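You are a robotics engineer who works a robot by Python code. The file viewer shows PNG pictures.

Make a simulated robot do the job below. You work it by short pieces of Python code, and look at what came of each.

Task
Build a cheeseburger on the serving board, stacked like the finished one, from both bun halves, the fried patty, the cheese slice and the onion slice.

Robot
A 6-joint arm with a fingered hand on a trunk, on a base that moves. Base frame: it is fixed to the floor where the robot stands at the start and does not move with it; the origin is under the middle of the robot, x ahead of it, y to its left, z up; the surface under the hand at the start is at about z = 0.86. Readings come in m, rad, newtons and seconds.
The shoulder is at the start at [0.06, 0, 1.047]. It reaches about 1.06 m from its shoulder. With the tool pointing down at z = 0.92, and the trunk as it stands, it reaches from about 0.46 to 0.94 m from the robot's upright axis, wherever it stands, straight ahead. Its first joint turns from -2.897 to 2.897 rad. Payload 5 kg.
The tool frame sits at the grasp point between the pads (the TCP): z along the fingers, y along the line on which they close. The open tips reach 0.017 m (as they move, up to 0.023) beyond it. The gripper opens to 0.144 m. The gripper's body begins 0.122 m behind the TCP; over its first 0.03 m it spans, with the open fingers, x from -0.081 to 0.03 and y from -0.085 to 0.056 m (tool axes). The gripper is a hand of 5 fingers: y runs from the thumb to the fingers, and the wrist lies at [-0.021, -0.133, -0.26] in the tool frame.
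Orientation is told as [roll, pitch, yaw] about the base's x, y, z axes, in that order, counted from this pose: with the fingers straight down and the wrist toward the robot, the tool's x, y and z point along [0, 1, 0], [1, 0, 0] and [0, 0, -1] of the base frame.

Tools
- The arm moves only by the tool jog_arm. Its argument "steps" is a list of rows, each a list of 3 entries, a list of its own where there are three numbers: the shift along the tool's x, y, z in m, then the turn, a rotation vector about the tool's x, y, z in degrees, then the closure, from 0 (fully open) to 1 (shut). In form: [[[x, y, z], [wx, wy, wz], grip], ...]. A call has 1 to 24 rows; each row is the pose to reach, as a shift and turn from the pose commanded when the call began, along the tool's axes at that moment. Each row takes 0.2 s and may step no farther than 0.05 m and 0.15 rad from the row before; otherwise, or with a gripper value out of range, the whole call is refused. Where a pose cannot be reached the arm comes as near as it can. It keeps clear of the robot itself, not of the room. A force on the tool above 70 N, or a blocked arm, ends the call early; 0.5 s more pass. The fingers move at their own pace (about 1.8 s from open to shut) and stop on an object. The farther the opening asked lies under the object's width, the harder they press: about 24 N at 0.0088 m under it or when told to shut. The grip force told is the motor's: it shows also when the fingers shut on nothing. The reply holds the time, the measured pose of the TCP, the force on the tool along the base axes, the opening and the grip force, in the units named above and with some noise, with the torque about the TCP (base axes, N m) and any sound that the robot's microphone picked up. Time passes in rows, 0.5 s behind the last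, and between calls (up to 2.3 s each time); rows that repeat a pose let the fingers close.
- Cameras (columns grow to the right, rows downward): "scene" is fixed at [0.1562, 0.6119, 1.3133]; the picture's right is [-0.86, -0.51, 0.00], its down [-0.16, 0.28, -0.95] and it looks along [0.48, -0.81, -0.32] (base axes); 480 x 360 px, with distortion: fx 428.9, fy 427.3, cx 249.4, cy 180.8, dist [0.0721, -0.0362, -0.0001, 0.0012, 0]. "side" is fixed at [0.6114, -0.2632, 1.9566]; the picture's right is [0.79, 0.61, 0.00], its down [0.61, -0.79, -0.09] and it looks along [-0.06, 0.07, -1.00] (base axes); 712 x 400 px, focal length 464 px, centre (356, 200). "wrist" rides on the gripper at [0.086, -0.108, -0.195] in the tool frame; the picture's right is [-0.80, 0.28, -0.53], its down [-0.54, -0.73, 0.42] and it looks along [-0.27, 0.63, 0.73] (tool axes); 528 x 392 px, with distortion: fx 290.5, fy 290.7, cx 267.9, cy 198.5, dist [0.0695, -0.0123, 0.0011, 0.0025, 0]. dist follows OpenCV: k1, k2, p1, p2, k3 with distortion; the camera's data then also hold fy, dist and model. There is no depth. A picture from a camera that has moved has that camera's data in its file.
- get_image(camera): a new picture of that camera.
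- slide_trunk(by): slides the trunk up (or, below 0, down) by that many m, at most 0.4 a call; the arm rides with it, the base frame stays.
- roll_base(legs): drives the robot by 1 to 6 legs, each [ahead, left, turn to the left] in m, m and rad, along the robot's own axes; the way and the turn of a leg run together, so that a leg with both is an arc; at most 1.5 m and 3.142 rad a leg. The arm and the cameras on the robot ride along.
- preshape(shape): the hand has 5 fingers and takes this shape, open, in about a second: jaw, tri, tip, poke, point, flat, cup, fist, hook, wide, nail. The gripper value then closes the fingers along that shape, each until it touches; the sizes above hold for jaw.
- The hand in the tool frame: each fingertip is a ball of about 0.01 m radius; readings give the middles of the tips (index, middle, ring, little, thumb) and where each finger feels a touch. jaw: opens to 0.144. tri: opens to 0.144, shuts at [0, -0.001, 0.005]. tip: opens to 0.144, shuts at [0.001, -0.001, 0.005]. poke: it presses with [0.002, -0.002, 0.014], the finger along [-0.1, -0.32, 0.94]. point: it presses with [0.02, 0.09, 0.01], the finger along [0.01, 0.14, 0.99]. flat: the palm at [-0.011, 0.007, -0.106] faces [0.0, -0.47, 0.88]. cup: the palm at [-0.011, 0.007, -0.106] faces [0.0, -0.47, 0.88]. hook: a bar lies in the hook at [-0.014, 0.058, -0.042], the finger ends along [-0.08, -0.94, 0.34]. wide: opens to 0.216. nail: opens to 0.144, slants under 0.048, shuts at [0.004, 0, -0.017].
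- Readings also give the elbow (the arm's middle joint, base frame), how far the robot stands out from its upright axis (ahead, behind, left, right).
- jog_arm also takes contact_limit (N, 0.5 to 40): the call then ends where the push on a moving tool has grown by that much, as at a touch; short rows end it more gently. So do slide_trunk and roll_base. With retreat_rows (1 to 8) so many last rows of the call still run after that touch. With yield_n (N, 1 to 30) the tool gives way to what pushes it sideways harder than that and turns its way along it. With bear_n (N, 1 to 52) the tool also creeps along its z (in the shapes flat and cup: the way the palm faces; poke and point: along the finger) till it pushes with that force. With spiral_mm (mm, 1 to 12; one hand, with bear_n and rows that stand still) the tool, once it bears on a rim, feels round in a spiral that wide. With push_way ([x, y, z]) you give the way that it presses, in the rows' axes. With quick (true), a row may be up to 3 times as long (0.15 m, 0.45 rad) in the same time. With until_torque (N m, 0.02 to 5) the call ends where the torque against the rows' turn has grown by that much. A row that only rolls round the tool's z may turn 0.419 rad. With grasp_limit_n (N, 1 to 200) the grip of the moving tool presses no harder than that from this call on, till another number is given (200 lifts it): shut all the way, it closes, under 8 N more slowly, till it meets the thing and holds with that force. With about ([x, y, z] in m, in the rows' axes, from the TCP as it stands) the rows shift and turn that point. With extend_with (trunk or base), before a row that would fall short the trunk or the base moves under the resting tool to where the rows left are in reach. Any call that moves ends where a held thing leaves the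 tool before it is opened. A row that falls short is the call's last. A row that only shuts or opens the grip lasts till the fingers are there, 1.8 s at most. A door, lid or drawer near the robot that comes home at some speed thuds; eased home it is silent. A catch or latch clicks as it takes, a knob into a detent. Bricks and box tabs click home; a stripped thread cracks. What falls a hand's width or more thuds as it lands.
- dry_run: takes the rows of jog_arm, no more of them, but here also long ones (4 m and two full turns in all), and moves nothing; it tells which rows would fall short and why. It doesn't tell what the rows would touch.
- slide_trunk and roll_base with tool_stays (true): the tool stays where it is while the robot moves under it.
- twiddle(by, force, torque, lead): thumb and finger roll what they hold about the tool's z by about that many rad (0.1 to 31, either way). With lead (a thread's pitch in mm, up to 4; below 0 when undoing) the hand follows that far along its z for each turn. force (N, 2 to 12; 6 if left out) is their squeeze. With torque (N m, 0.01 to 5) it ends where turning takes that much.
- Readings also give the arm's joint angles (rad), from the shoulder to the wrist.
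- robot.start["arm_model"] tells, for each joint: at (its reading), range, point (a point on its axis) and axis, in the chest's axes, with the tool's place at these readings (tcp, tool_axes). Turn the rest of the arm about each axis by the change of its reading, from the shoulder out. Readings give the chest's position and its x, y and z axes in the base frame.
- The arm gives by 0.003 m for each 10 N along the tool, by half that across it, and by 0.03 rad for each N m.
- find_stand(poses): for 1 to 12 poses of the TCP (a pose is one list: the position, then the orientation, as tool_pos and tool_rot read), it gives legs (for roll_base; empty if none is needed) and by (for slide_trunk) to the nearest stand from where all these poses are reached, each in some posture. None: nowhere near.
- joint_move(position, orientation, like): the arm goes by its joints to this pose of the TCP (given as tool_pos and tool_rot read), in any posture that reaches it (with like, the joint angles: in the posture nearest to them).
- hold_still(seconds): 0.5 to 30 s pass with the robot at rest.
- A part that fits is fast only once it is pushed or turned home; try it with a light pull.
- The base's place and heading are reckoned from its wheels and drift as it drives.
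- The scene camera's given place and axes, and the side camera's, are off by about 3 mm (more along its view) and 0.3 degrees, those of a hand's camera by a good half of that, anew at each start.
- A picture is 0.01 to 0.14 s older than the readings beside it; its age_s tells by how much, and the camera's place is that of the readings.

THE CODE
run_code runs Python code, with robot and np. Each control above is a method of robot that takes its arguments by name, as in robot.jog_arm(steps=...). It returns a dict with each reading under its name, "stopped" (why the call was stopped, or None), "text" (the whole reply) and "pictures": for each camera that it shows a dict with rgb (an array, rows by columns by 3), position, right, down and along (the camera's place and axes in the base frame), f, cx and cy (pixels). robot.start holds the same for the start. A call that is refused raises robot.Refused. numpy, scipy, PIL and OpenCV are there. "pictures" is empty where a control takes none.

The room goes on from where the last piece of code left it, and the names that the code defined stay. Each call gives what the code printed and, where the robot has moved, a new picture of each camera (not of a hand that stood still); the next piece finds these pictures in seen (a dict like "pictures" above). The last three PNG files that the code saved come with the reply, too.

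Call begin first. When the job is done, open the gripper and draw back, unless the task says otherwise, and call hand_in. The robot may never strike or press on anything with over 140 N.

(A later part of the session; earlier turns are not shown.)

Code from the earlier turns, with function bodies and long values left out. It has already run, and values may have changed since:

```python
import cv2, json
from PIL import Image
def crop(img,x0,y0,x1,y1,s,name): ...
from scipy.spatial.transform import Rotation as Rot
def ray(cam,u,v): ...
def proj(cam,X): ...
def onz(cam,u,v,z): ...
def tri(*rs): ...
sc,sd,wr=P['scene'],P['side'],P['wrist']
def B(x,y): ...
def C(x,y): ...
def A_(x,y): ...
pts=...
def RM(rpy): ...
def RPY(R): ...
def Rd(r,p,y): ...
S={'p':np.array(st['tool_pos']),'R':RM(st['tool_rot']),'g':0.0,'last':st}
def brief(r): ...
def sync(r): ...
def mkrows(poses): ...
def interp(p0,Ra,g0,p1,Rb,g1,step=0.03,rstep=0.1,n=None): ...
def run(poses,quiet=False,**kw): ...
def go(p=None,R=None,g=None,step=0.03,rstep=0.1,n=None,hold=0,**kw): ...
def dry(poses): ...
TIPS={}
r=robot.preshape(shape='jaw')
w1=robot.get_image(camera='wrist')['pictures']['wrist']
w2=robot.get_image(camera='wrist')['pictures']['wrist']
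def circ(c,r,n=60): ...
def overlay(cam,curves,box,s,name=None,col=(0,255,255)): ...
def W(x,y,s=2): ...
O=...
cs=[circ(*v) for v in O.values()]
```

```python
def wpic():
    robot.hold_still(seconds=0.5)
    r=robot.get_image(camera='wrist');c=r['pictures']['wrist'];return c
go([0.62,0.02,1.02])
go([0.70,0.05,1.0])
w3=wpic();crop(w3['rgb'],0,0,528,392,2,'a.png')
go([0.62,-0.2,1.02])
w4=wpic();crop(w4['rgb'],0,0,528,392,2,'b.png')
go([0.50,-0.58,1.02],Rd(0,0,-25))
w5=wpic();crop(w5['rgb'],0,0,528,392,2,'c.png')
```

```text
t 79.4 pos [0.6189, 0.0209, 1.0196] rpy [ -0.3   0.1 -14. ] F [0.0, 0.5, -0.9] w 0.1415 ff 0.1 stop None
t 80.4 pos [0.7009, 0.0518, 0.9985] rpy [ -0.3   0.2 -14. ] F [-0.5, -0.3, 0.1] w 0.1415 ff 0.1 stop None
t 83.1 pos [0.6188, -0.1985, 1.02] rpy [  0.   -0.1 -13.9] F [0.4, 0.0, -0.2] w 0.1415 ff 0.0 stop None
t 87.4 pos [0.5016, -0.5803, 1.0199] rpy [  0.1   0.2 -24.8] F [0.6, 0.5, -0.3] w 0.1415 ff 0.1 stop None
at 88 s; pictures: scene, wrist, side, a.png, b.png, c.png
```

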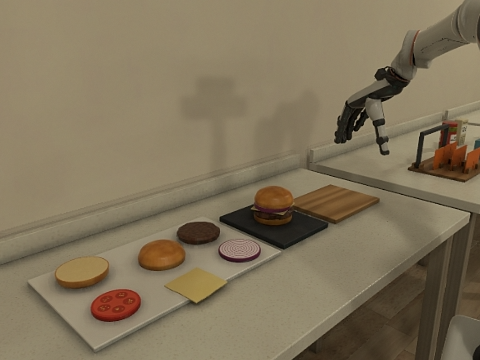

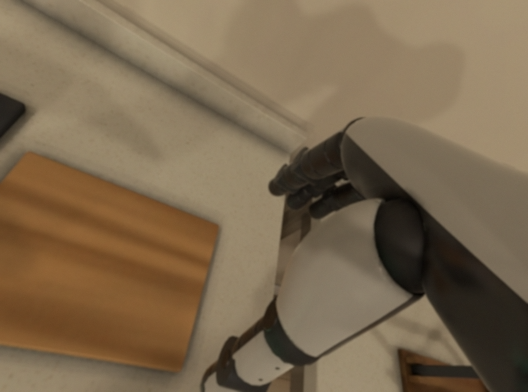

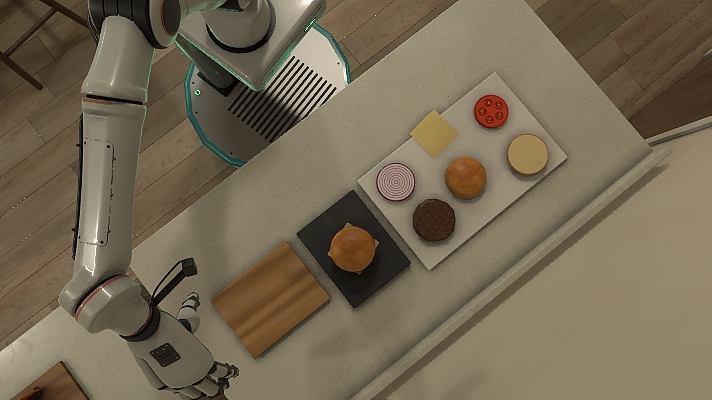

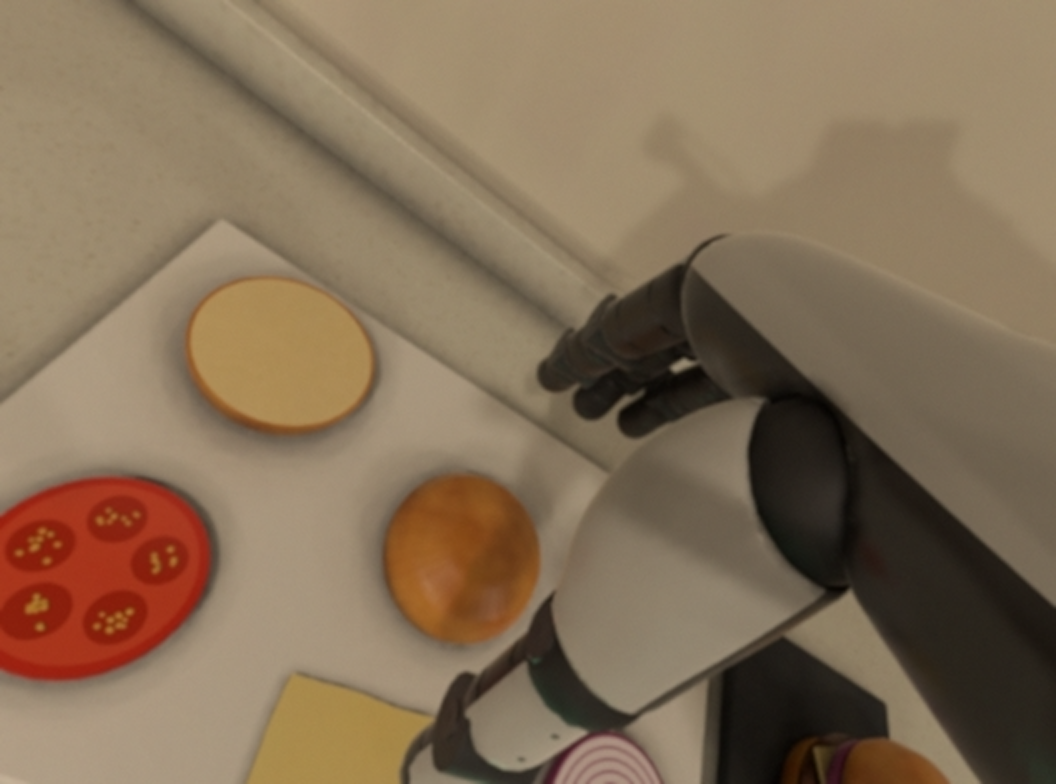

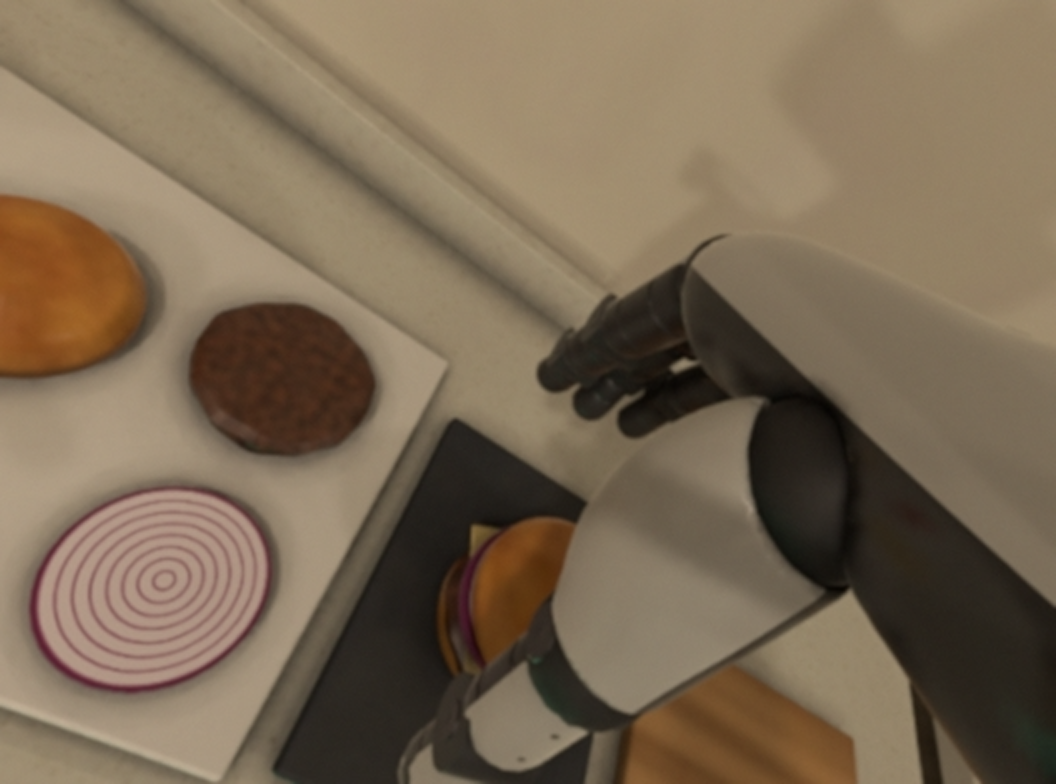

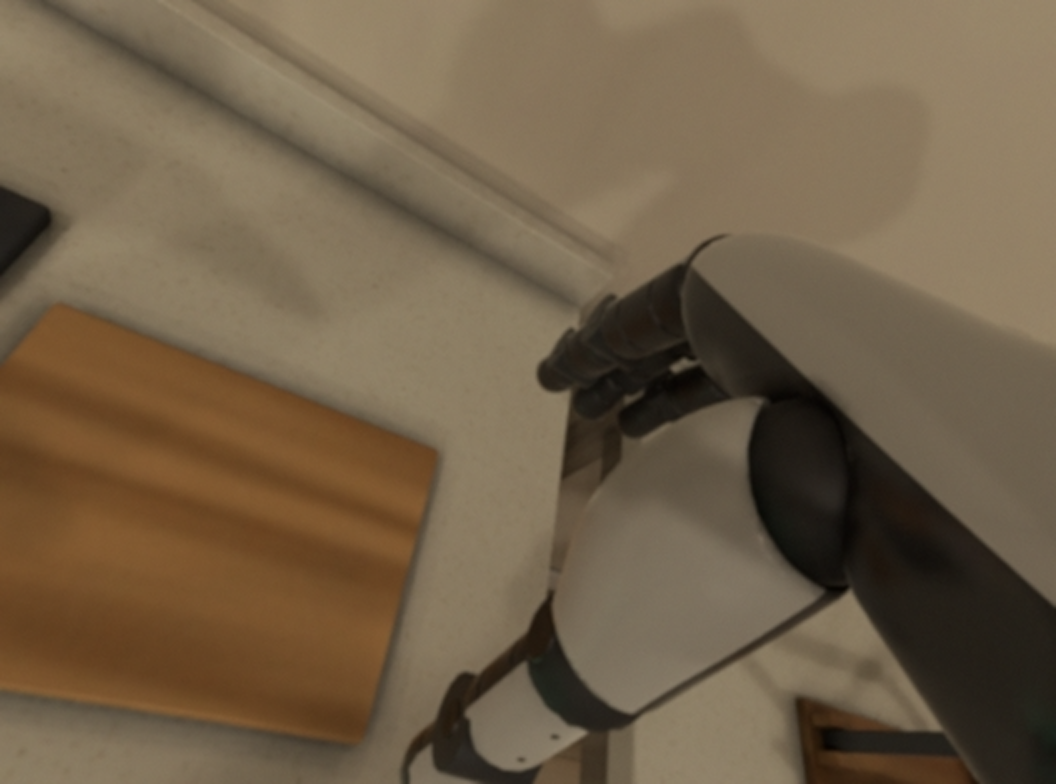

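```python
from scipy.optimize import least_squares
cams={'sd':sd,'sc':sc,'w0':wr,'w1':w1,'w2':w2,'w3':w3,'w4':w4,'w5':w5}
obs={k:{'sd':a,'sc':b} for k,(a,b) in pts.items() if k not in('patty','tomato')}
obs['tray far left'].update(w3=W(222,219))
obs['tray far right'].update(w1=W(277,150),w4=W(447,362),w0=(209.5,78.5))
obs['tray near right'].update(w4=W(218,779),w0=(102,131))
obs['cheese nl'].update(w2=W(208,514));obs['cheese fl'].update(w2=W(299,362),w3=W(294,673));obs['cheese fr'].update(w2=W(445,434),w0=(49,27.5));obs['cheese nr'].update(w2=W(391,583))
obs['onion'].update(w4=W(163,580),w0=(98,79))
obs['slate nl'].update(w1=W(5,436),w4=W(276,770),w0=(119,140),w2=W(684,698))
obs['slate fl'].update(w1=W(277,197),w4=W(455,419),w0=(207,92))
obs['slate nr'].update(w1=W(331,595),w0=(199,213))
obs['slate fr']={'sd':B(463,743),'w1':W(475,334),'w5':W(52,210),'w0':(265,150.5)}
obs['board nl'].update(w1=W(378,623),w0=(212,229))
obs['board fl']={'sd':B(389,714),'w1':W(483,405),'w5':W(57,303),'w0':(261,174)}
obs['board fr'].update(w5=W(438,451),w4=W(853,738))
obs['board nr'].update(w5=W(360,742),w1=W(672,775))
obs['bottom'].update(w3=W(281,351),w2=W(279,94))
names=list(obs)
def corr(cam,d):
    c=dict(cam);M=np.array([cam['right'],cam['down'],cam['along']]).T
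    M2=M@Rot.from_rotvec(d[3:]).as_matrix()
    c['position']=np.array(cam['position'])+M@d[:3];c['right'],c['down'],c['along']=M2.T
    return c
X0=np.array([tri(*[ray(cams[c],*uv) for c,uv in obs[n].items()])[0] for n in names])
wn=[k for k in cams if k[0]=='w']
def unpack(x):
    D={'sd':x[:6],'sc':x[6:12],'w':x[12:18]}
    E={k:x[18+6*i:24+6*i] for i,k in enumerate(wn)}
    cc={k:corr(v,D[k] if k in D else D['w']+E[k]) for k,v in cams.items()}
    return D,E,cc,x[18+6*len(wn):].reshape(-1,3)
def res(x):
    D,E,cc,X=unpack(x);r=[]
    for n,p in zip(names,X):
        for c,uv in obs[n].items(): r+=list((proj(cc[c],p)[0]-uv)/(0.5 if c[0]=='s' else 0.8))
    s=np.array([.003,.003,.005,.005,.005,.005])
    r+=list(D['sd']/s)+list(D['sc']/s)+list(D['w']/(s*.6))
    for k in wn: r+=list(E[k]/np.array([.0007]*3+[.002]*3))
    return np.array(r)
sol=least_squares(res,np.r_[np.zeros(18+6*len(wn)),X0.ravel()],loss='soft_l1')
D,E,cc,X=unpack(sol.x)
print(D,np.sqrt(np.mean(sol.fun**2)))
for n,p in zip(names,X): print(n,p)
def fix(cam,k): return corr(cam,D[{'side':'sd','scene':'sc','wrist':'w'}[k]])
def pic(k): return fix(robot.get_image(camera=k)['pictures'][k],k)
```

```text
{'sd': array([ 0.001 , -0.0004, -0.0018, -0.0019,  0.0034, -0.0004]), 'sc': array([-0.0009, -0.0001, -0.0013,  0.0014, -0.0025, -0.0022]), 'w': array([ 0.0005,  0.001 ,  0.0009, -0.0003,  0.0014,  0.0015])} 0.6580286471584822
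tray near left [0.6285 0.2725 0.867 ]
tray far left [0.8881 0.209  0.8681]
tray near right [ 0.5274 -0.142   0.8688]
tray far right [ 0.7877 -0.2054  0.8688]
cheese nl [0.5679 0.1057 0.8693]
cheese fl [0.6502 0.0945 0.8713]
cheese fr [0.6389 0.012  0.8718]
cheese nr [0.5564 0.024  0.8718]
onion [ 0.6005 -0.0892  0.8795]
bottom [0.8025 0.1526 0.8894]
slate nl [ 0.5326 -0.1651  0.8685]
slate fl [ 0.7419 -0.2188  0.8727]
slate nr [ 0.4914 -0.3258  0.8734]
board nl [ 0.4825 -0.3559  0.87  ]
board fr [ 0.5913 -0.6058  0.8747]
board nr [ 0.4295 -0.5669  0.8714]
slate fr [ 0.7019 -0.3806  0.873 ]
board fl [ 0.6431 -0.396   0.8738]
at 88 s; pictures: none, as the robot has not moved
```

```python
O={'bottom':([0.8045,0.1505,0.889],0.048),'patty':([0.725,-0.1075,0.883],0.049),'onion':([0.6005,-0.0895,0.878],0.045),'top':([0.7235,0.0175,0.878],0.0475),'tomato':([0.6775,0.185,0.877],0.041)}
cs=[circ(*v) for v in O.values()]
overlay(cc['sd'],cs,(350,70,575,275),5,'a.png');overlay(cc['w3'],cs,(0,100,330,392),3,'b.png');overlay(cc['w4'],cs,(0,70,330,392),3,'c.png')
```

```text
at 88 s; pictures: a.png, b.png, c.png
```

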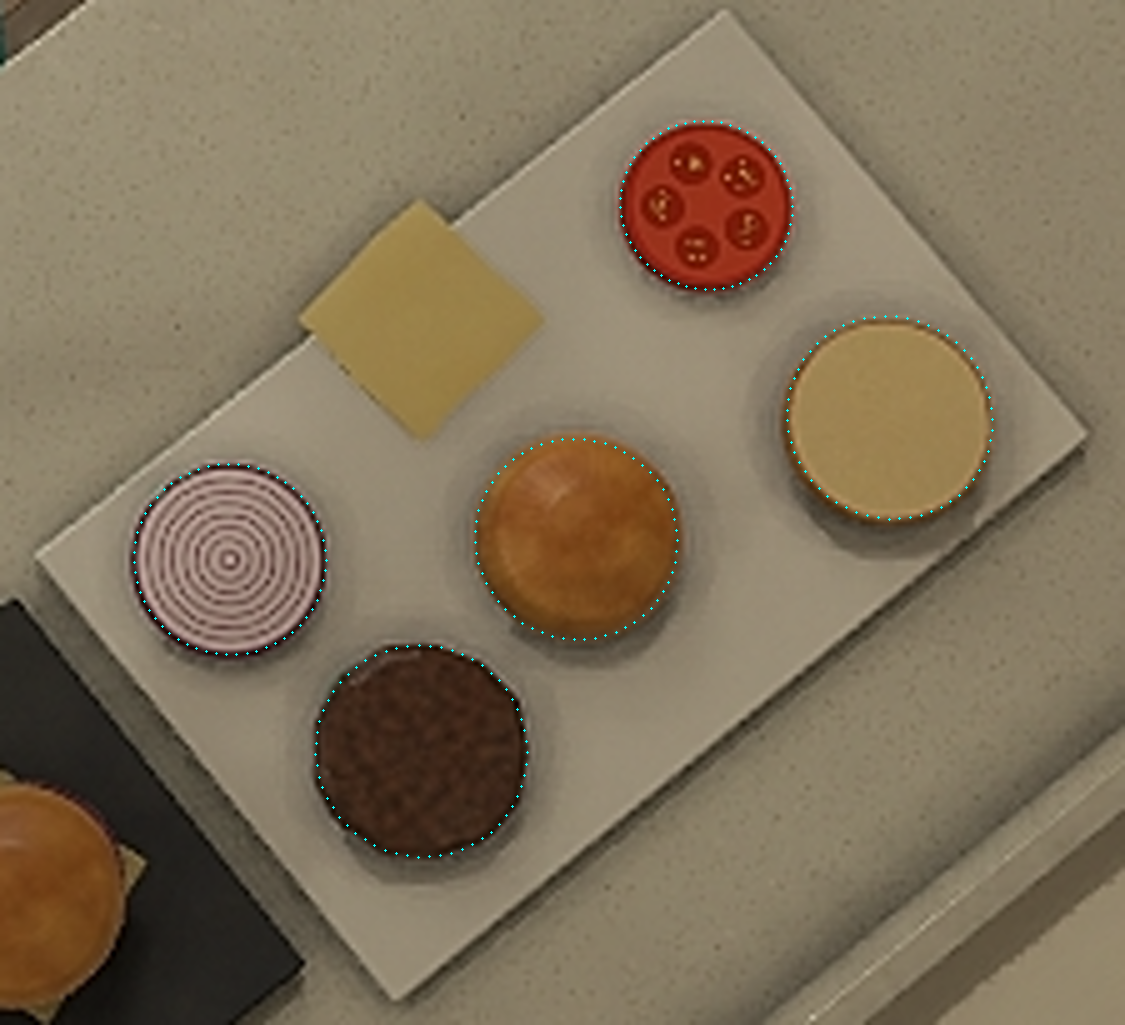

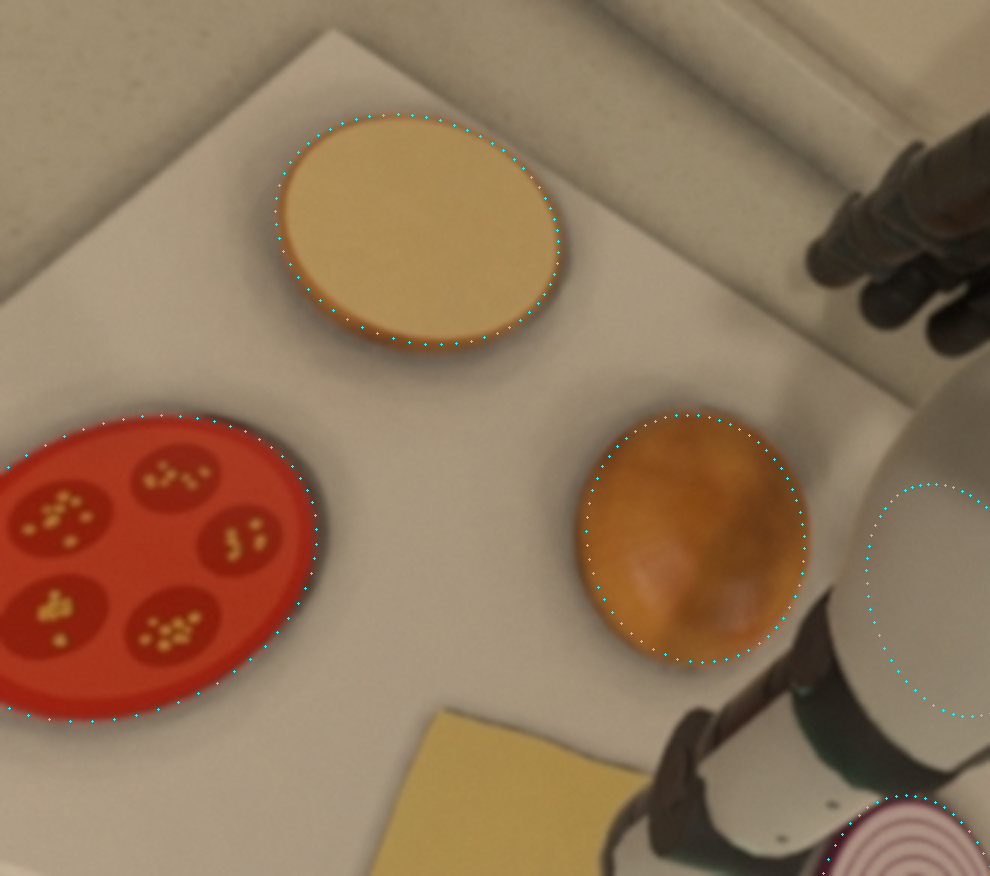

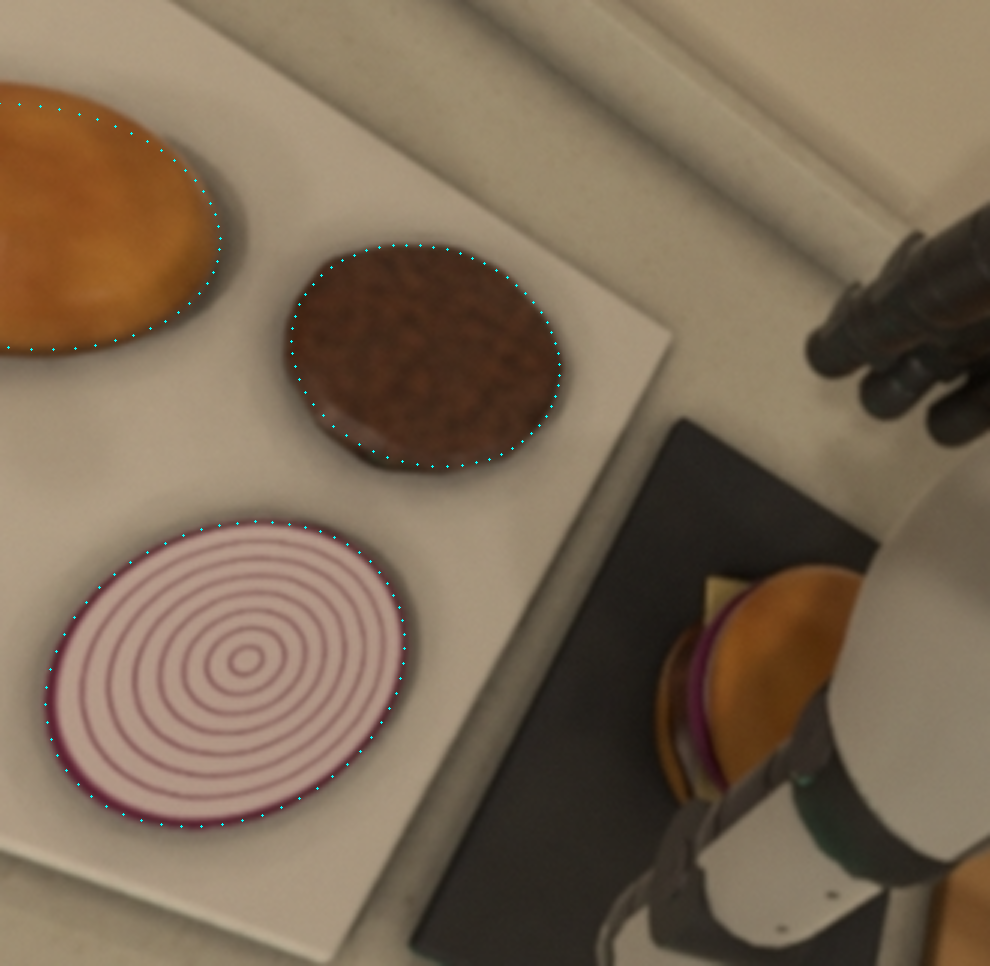

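```python
def shape(s):
    r=robot.preshape(shape=s);S['g']=0;S['last']=r;return r
def tipsW(r=None):
    r=r or S['last'];return np.array(r['tool_pos'])+np.array(r['fingertips'])@RM(r['tool_rot']).T
def touches(r=None):
    r=r or S['last'];return [l for l in r['text'].split('\n') if 'touch' in l or 'sound' in l or 'mean' in l]
shape('tri')
BC=np.array([0.5366,-0.4812])
go([*BC,0.91],Rd(0,0,-25),g=0.35)
r=go([*BC,0.875],step=0.002,contact_limit=2)
print(r['text']);print(tipsW())
r=robot.hold_still(seconds=0.5);print(r['text']);print(tipsW(r))
go([*BC,1.0])
```

```text
t 90.5 pos [0.5374, -0.4795, 0.9096] rpy [  0.    0.2 -24.8] F [-0.8, -1.2, 0.7] w 0.0979 ff 3.7 stop None
!! stopped/err stopped in row 12: the force on the tool changed by as much as was asked; the commanded pose now lies on the row's line, as far along as the tool got 0.0173
t 93.4 pos [0.537, -0.4821, 0.8923] rpy [  0.1   0.2 -24.8] F [-0.5, -0.2, 1.1] w 0.0961 ff 0.1 stop stopped in row 12: the force on the tool changed by as much as was asked; the commanded pose now lies on the row's line, as far along as the tool got
time_s: 93.4
tool_pos: [0.537, -0.4821, 0.8923]
tool_rot: [0.002, 0.003, -0.433]
contact_force: [-0.5, -0.2, 1.1]
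torque: [-0.09, -0.03, -0.01]
gripper_width: 0.0961
finger_force: 0.1
shape: tri
fingertips: [[0.0125, 0.0568, 0.0055], [-0.0125, 0.0571, 0.0053], [-0.0349, -0.0101, -0.0782], [-0.0516, -0.011, -0.0889], [0.0001, -0.0574, 0.0056]]
touch: [-, [-0.0186, 0.0561, 0.0164], -, -, -]
joint angles: [0.908, 0.476, 0.0, 1.669, 0.482, 0.565, -1.101]
elbow: [0.1787, -0.1564, 1.343]
joints allow a turn about the tool's z of: [0.175, -1.571]
trunk travel left (down, up): [-0.456, 0.134]
robot x, y, heading: [-0.0024, 0.0011, 0.004]
stands out: [0.627, 0.319, 0.319, 0.575]
chest position: [0.0014, -0.0013, 1.046]
chest axes: [[1.0, 0.0, -0.0007], [0.0, 1.0, 0.001], [0.0007, -0.001, 1.0]]
stopped in row 12: the force on the tool changed by as much as was asked; the commanded pose now lies on the row's line, as far along as the tool got
[[ 0.5938 -0.4946  0.8867]
 [ 0.5836 -0.5174  0.8868]
 [ 0.5133 -0.5098  0.9705]
 [ 0.5055 -0.5246  0.9811]
 [ 0.4849 -0.4579  0.8869]]
time_s: 93.9
tool_pos: [0.5372, -0.4799, 0.8914]
tool_rot: [0.002, 0.003, -0.433]
contact_force: [-0.3, -0.6, 0.0]
mean force: [-0.12, -0.05, 0.75]
torque: [-0.04, -0.04, -0.01]
gripper_width: 0.0957
finger_force: 0.1
shape: tri
fingertips: [[0.0125, 0.0568, 0.0055], [-0.0122, 0.057, 0.0063], [-0.0349, -0.0101, -0.0782], [-0.0516, -0.011, -0.0889], [0.0001, -0.0574, 0.0056]]
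touch: [-, [-0.0189, 0.0561, 0.0167], -, -, -]
joint angles: [0.908, 0.475, 0.0, 1.672, 0.483, 0.564, -1.101]
elbow: [0.1787, -0.1564, 1.343]
trunk travel left (down, up): [-0.456, 0.134]
robot x, y, heading: [-0.0024, 0.0011, 0.004]
stands out: [0.627, 0.319, 0.319, 0.574]
chest position: [0.0013, -0.0013, 1.046]
chest axes: [[1.0, 0.0, -0.0007], [0.0, 1.0, 0.0009], [0.0007, -0.0009, 1.0]]
[[ 0.594  -0.4924  0.8858]
 [ 0.5838 -0.5149  0.8849]
 [ 0.5135 -0.5076  0.9696]
 [ 0.5057 -0.5224  0.9802]
 [ 0.4851 -0.4557  0.886 ]]
t 95.2 pos [0.5372, -0.4787, 0.999] rpy [  0.1   0.2 -24.8] F [-0.5, -0.1, 0.2] w 0.0957 ff 0.0 stop None
at 95 s; pictures: scene, wrist, side
```

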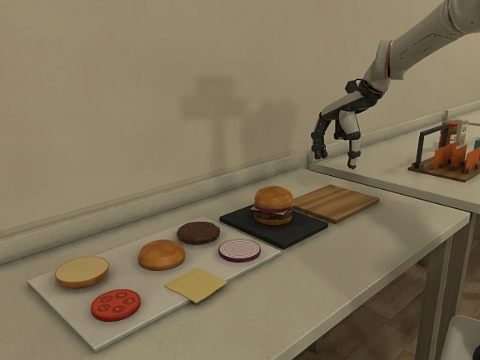

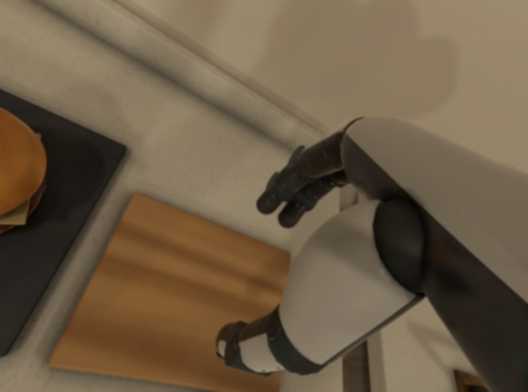

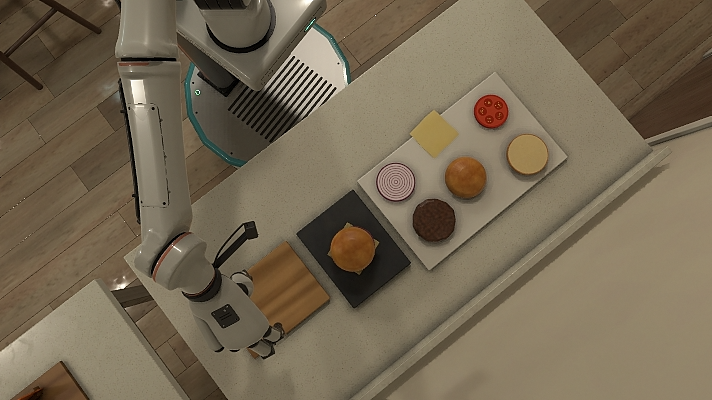

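```python
go([*BC,1.03],g=0.08)
dry([([0.7,-0.1,1.03],Rd(0,0,0)),([0.8045,0.150,1.0],Rd(0,0,15)),([0.8045,0.150,0.885],Rd(0,0,15))])
go([0.70,-0.1,1.03],Rd(0,0,0))
go([0.8045,0.150,1.0],Rd(0,0,15))
go([0.8045,0.150,0.92],hold=1)
print(S['last']['text']);print(tipsW())
c=pic('wrist');overlay(c,[circ(*O['bottom'])],(0,0,528,392),2,'a.png')
```

```text
t 96.1 pos [0.536, -0.4774, 1.0287] rpy [  0.    0.2 -24.8] F [1.4, 0.5, 0.9] w 0.1297 ff 0.1 stop None
every row is in reach
fingertips at the last pose, as now bent (base frame): [[0.874, 0.182, 0.876], [0.883, 0.158, 0.876], [0.805, 0.115, 0.96], [0.808, 0.099, 0.97], [0.731, 0.131, 0.878]]
t 100.0 pos [0.701, -0.0973, 1.0266] rpy [-0.2 -0.2 -0.3] F [0.0, -0.3, -0.6] w 0.1343 ff 0.1 stop None
t 102.6 pos [0.8058, 0.1521, 0.9972] rpy [-0.5  0.2 14.7] F [-0.3, -0.7, -0.4] w 0.1342 ff 0.0 stop None
t 103.8 pos [0.8047, 0.1521, 0.9163] rpy [-0.5  0.1 14.7] F [-0.2, 0.3, 0.6] w 0.1342 ff 0.1 stop None
time_s: 103.8
tool_pos: [0.8047, 0.1521, 0.9163]
tool_rot: [-0.008, 0.002, 0.256]
contact_force: [-0.2, 0.3, 0.6]
torque: [0.02, 0.01, 0.03]
gripper_width: 0.1342
finger_force: 0.1
shape: tri
fingertips: [[0.0116, 0.0763, 0.0062], [-0.0133, 0.0757, 0.0063], [-0.0349, -0.0101, -0.0782], [-0.0516, -0.011, -0.0889], [0.0001, -0.077, 0.0046]]
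joint angles: [-0.157, 0.621, 0.0, 1.375, -0.038, 0.585, -0.332]
elbow: [0.2958, 0.0372, 1.3105]
joints allow a turn about the tool's z of: [0.0, -1.222]
trunk travel left (down, up): [-0.456, 0.134]
robot x, y, heading: [-0.0024, 0.0011, 0.004]
stands out: [0.915, 0.319, 0.319, 0.319]
chest position: [0.0016, 0.0004, 1.0465]
chest axes: [[1.0, 0.0, -0.0015], [0.0, 1.0, -0.0008], [0.0015, 0.0008, 1.0]]
[[0.8756 0.1826 0.9099]
 [0.8813 0.1584 0.91  ]
 [0.8038 0.1164 0.9948]
 [0.8071 0.1001 1.0056]
 [0.7302 0.1327 0.9119]]
at 104 s; pictures: scene, wrist, side, a.png
```

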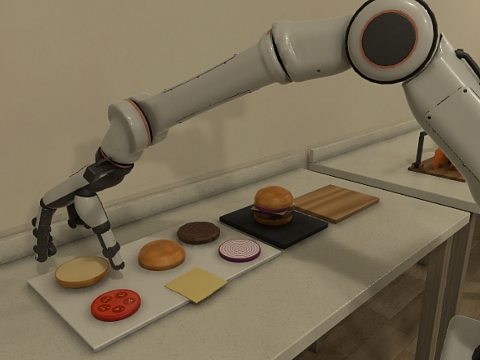

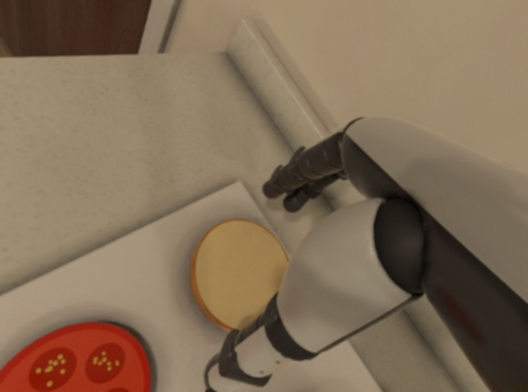

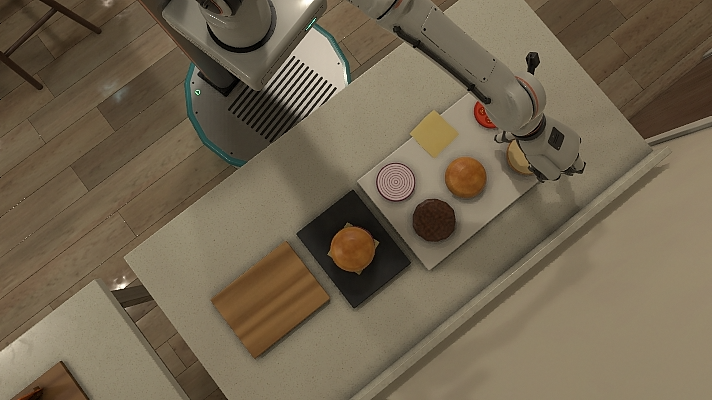

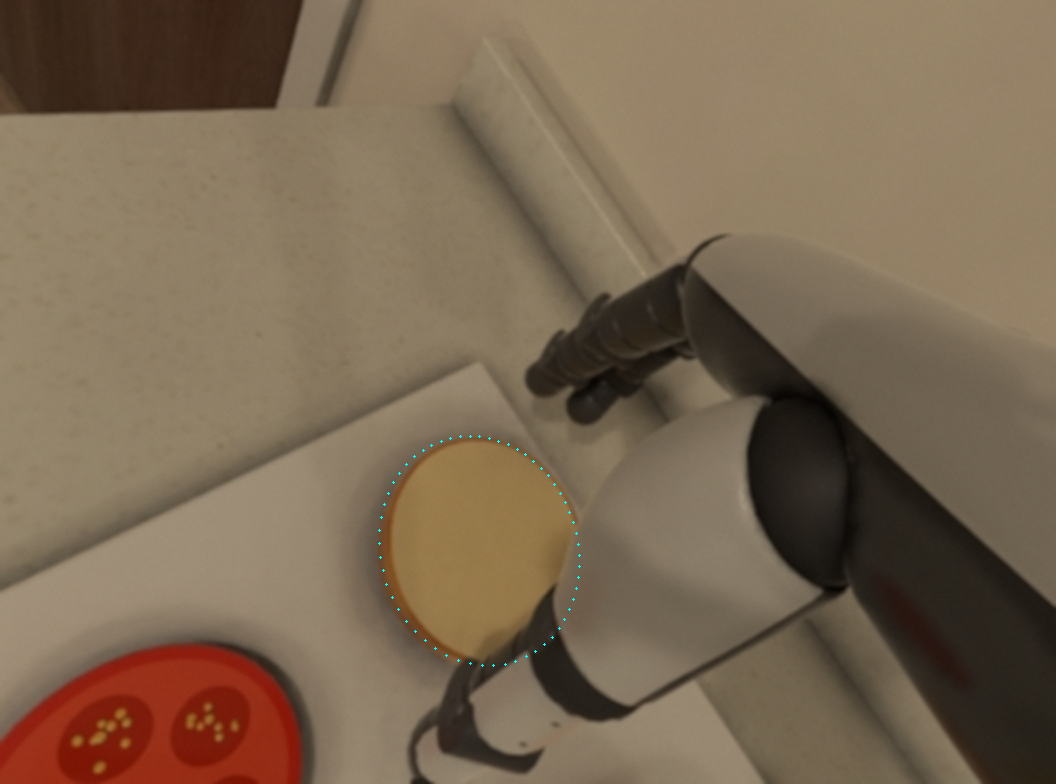

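```python
def meas(t=0.5):
    r=robot.hold_still(seconds=t);S['last']=r;return r
def rel(d,**kw): return go(S['p']+np.array(d,float),**kw)
rel([0,-0.002,-0.015],g=0.15,hold=2)
r=rel([0,0,-0.02],step=0.0015,contact_limit=2)
r=meas();print(r['tool_pos'],touches(),tipsW())
```

```text
t 104.8 pos [0.8059, 0.1482, 0.901] rpy [-0.5  0.1 14.7] F [0.1, 0.5, -0.1] w 0.1228 ff 0.1 stop None
!! stopped/err stopped in row 12: the force on the tool changed by as much as was asked; the commanded pose now lies on the row's line, as far along as the tool got 0.0039
t 107.7 pos [0.8059, 0.1508, 0.8874] rpy [-0.5  0.1 14.7] F [-0.6, -0.6, 0.5] w 0.1232 ff 0.0 stop stopped in row 12: the force on the tool changed by as much as was asked; the commanded pose now lies on the row's line, as far along as the tool got
[0.8044, 0.1482, 0.8868] ['mean force: [-0.18, -0.37, 0.72]', 'touch: [-, [-0.0072, 0.0733, 0.017], -, -, -]'] [[0.8696 0.1777 0.8804]
 [0.8767 0.1547 0.8817]
 [0.8037 0.1125 0.9652]
 [0.8063 0.0959 0.9753]
 [0.7349 0.1294 0.8822]]
at 108 s; pictures: scene, wrist, side
```

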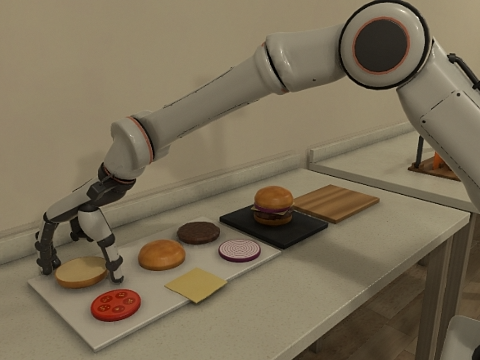

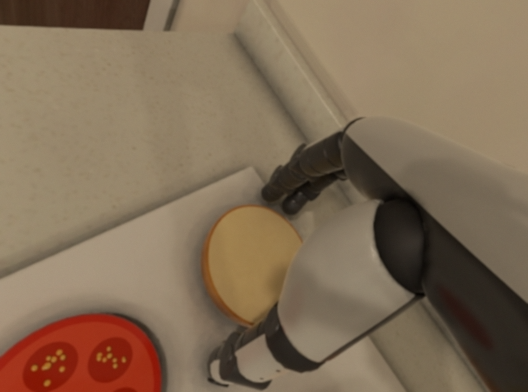

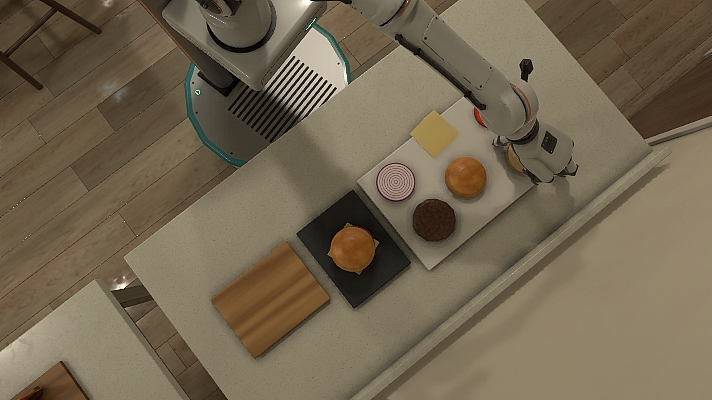

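```python
rel([0,0,0.002])
r=go(g=0.5,n=1,hold=3,grasp_limit_n=6)
r=meas();print(r['gripper_width'],r['finger_force'],touches(),r['fingertips'])
r=rel([0,0,0.03],step=0.006)
r=meas();print(r['gripper_width'],r['finger_force'],touches())
c=pic('scene');overlay(c,[],(20,170,200,330),5,'a.png')
```

```text
t 108.6 pos [0.8053, 0.1495, 0.8899] rpy [-0.5  0.1 14.7] F [-0.2, 0.0, 0.0] w 0.1239 ff 0.1 stop None
t 110.5 pos [0.8053, 0.1495, 0.8899] rpy [-0.5  0.1 14.7] F [0.0, 0.3, 0.1] w 0.0663 ff 2.5 stop None
0.0648 0.7 ['mean force: [0.52, 0.07, 0.71]'] [[0.0113, 0.041, 0.0057], [-0.0139, 0.0409, 0.0051], [-0.0361, -0.0094, -0.0845], [-0.0522, -0.0109, -0.0933], [-0.0001, -0.0448, 0.004]]
!! stopped/err stopped in row 6: the held thing left the tool; the commanded pose is now the measured one 0.0058
t 112.8 pos [0.8054, 0.1491, 0.9139] rpy [-0.5  0.1 14.7] F [-0.2, -0.4, 0.6] w 0.0704 ff 0.0 stop stopped in row 6: the held thing left the tool; the commanded pose is now the measured one
0.0718 0.0 ['mean force: [0.3, 0.09, -0.03]']
at 113 s; pictures: scene, wrist, side, a.png
```

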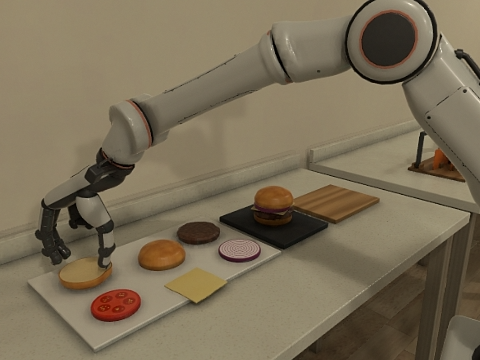

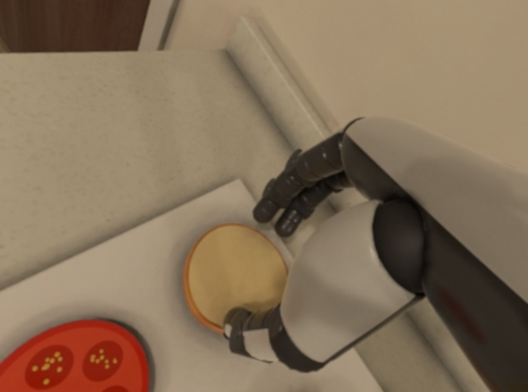

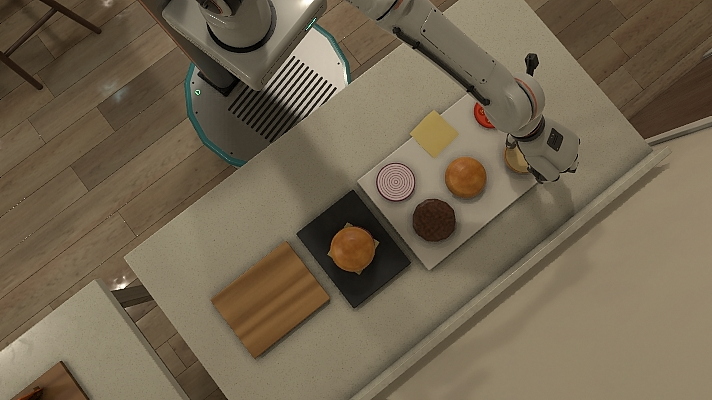

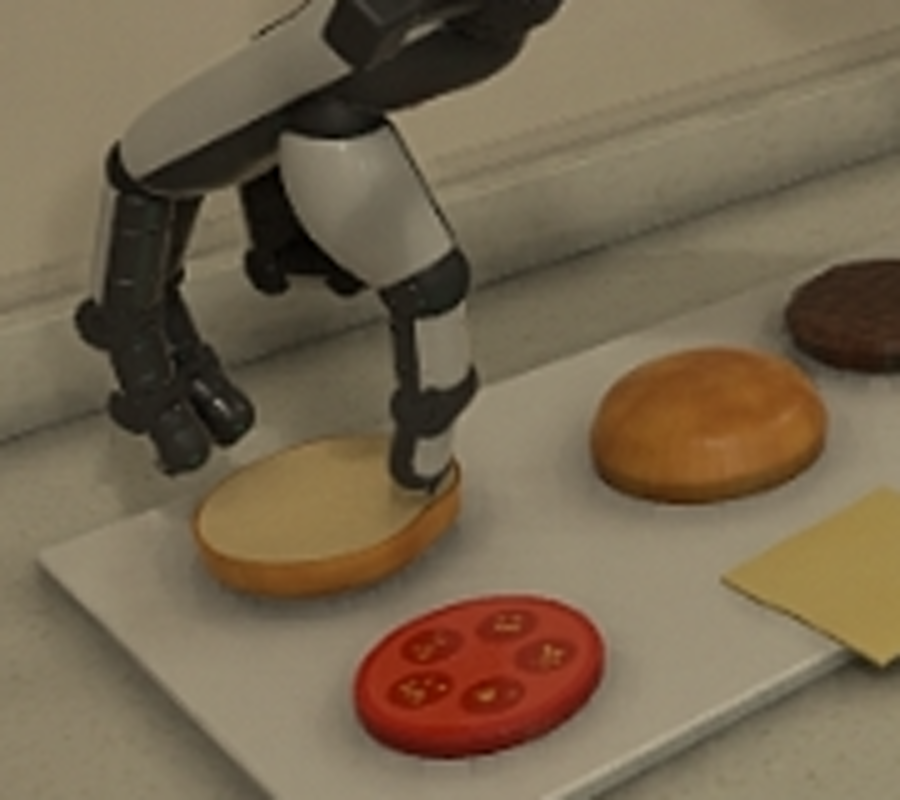

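```python
print(list(r['pictures'].keys()) if r.get('pictures') else None)
r=go(g=0.12,n=1,hold=2)
print(list(r['pictures'].keys()))
rel([0,0,0.02],hold=1)
c=pic('wrist');c2=pic('scene')
O['bottom']=([0.7965,0.154,0.889],0.048)
overlay(c,[circ(*O['bottom'])],(120,150,380,392),4,'a.png')
overlay(c2,[circ(*O['bottom']),circ([0.7965,0.154,0.870],0.042)],(40,230,140,310),10,'b.png')
```

```text
None
t 114.7 pos [0.8054, 0.1492, 0.9139] rpy [-0.5  0.1 14.7] F [0.8, 0.1, 0.2] w 0.1259 ff 0.0 stop None
[]
t 115.6 pos [0.8042, 0.149, 0.9342] rpy [-0.5  0.1 14.7] F [0.7, -0.5, -0.9] w 0.126 ff 0.0 stop None
at 116 s; pictures: scene, wrist, side, a.png, b.png
```

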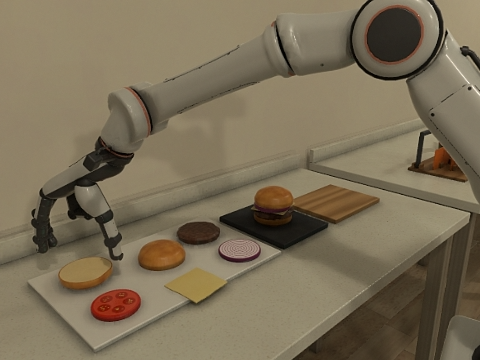

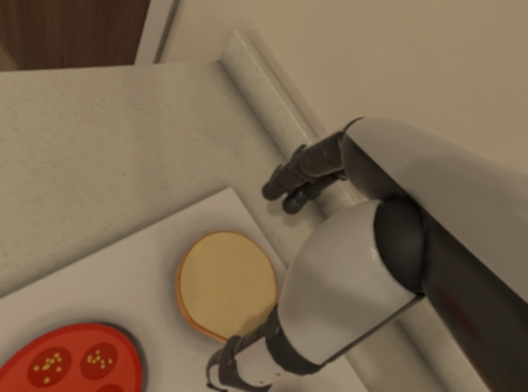

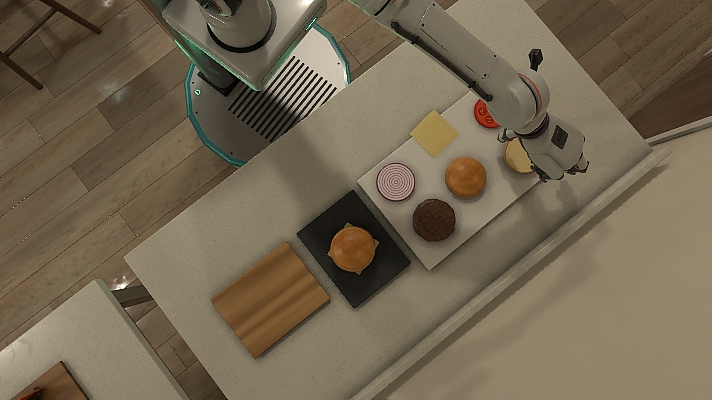

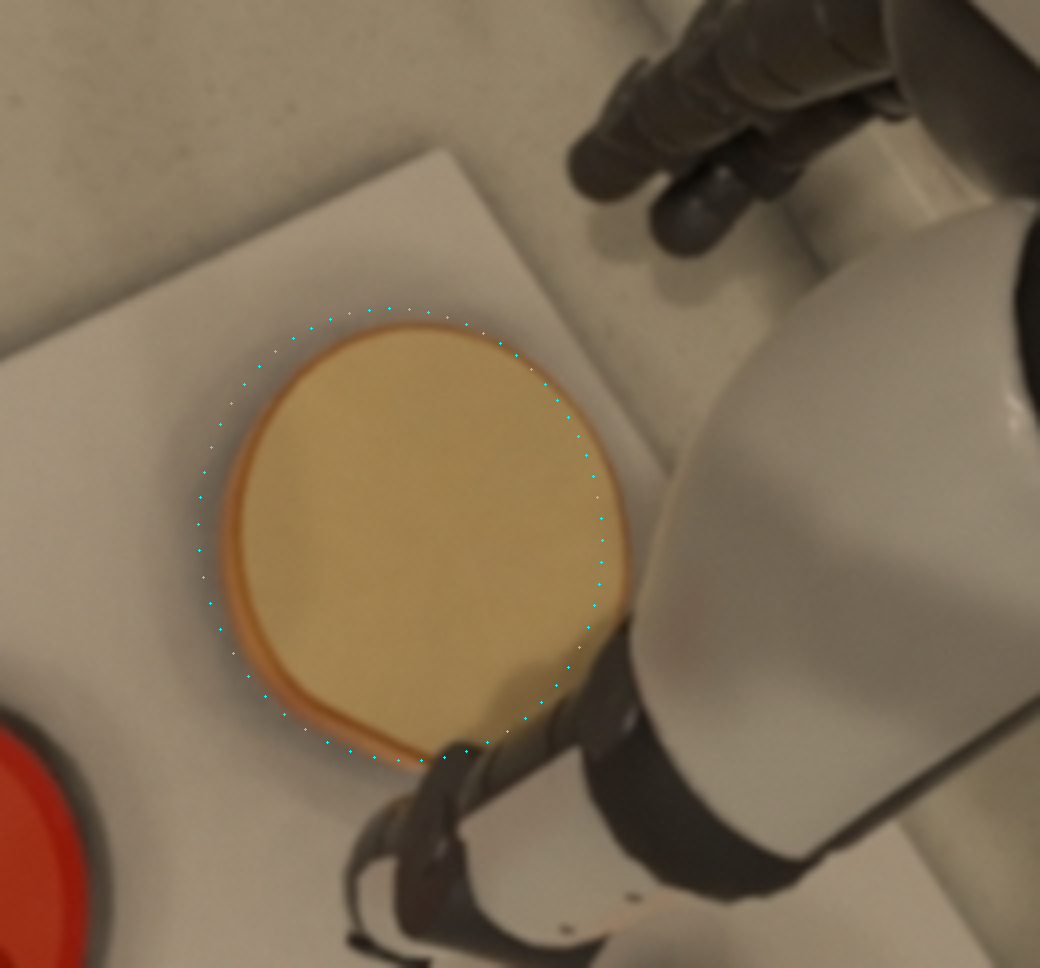

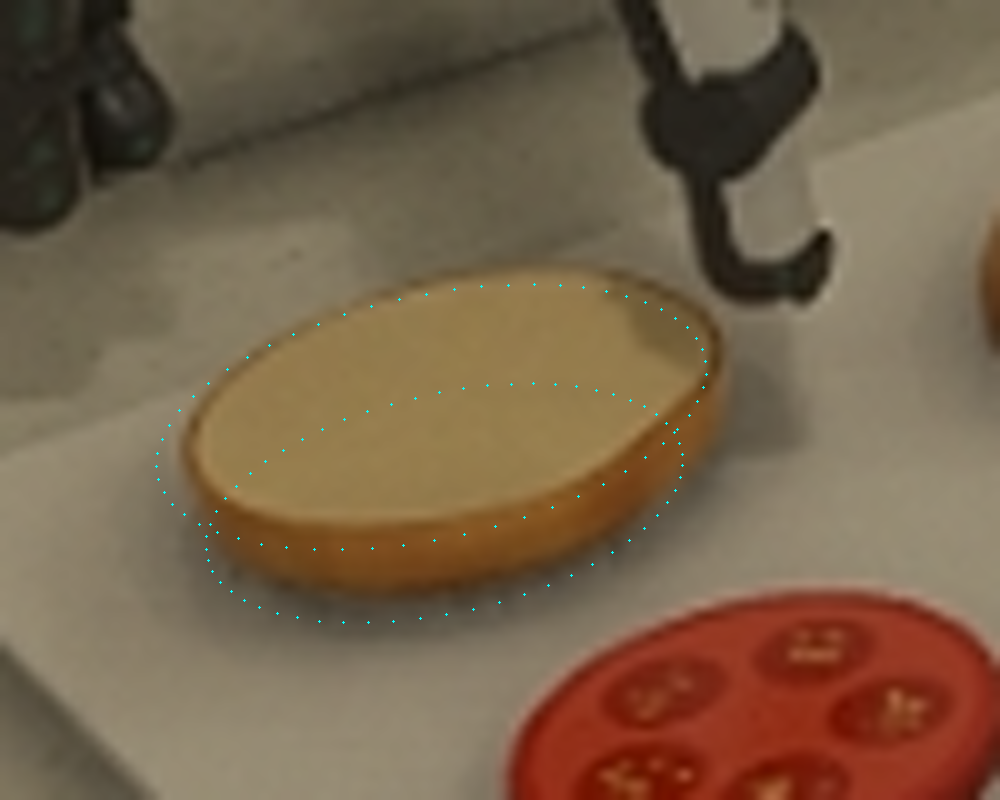

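```python
go([0.78,0.07,1.0],Rd(0,0,0))
ims=[]
for i in range(2):
    c=pic('wrist');c2=pic('scene');c3=pic('side')
    u,v=proj(c,[0.797,0.15,0.885])[0].astype(int)
    a=overlay(c,[],(max(u-75,0),v-75,max(u-75,0)+150,v+75),4)
    b=overlay(c2,[],(45,235,120,310),8)
    d=overlay(c3,[],(495,125,555,185),10)
    ims.append(np.hstack([a,b,d]))
    if i==0: meas(15)
Image.fromarray(np.vstack(ims)).save('a.png')
```

```text
t 116.9 pos [0.7808, 0.07, 1.0] rpy [ 0.3 -0.1  0.1] F [-0.1, 0.1, 0.1] w 0.126 ff 0.1 stop None
at 132 s; pictures: scene, wrist, side, a.png
```

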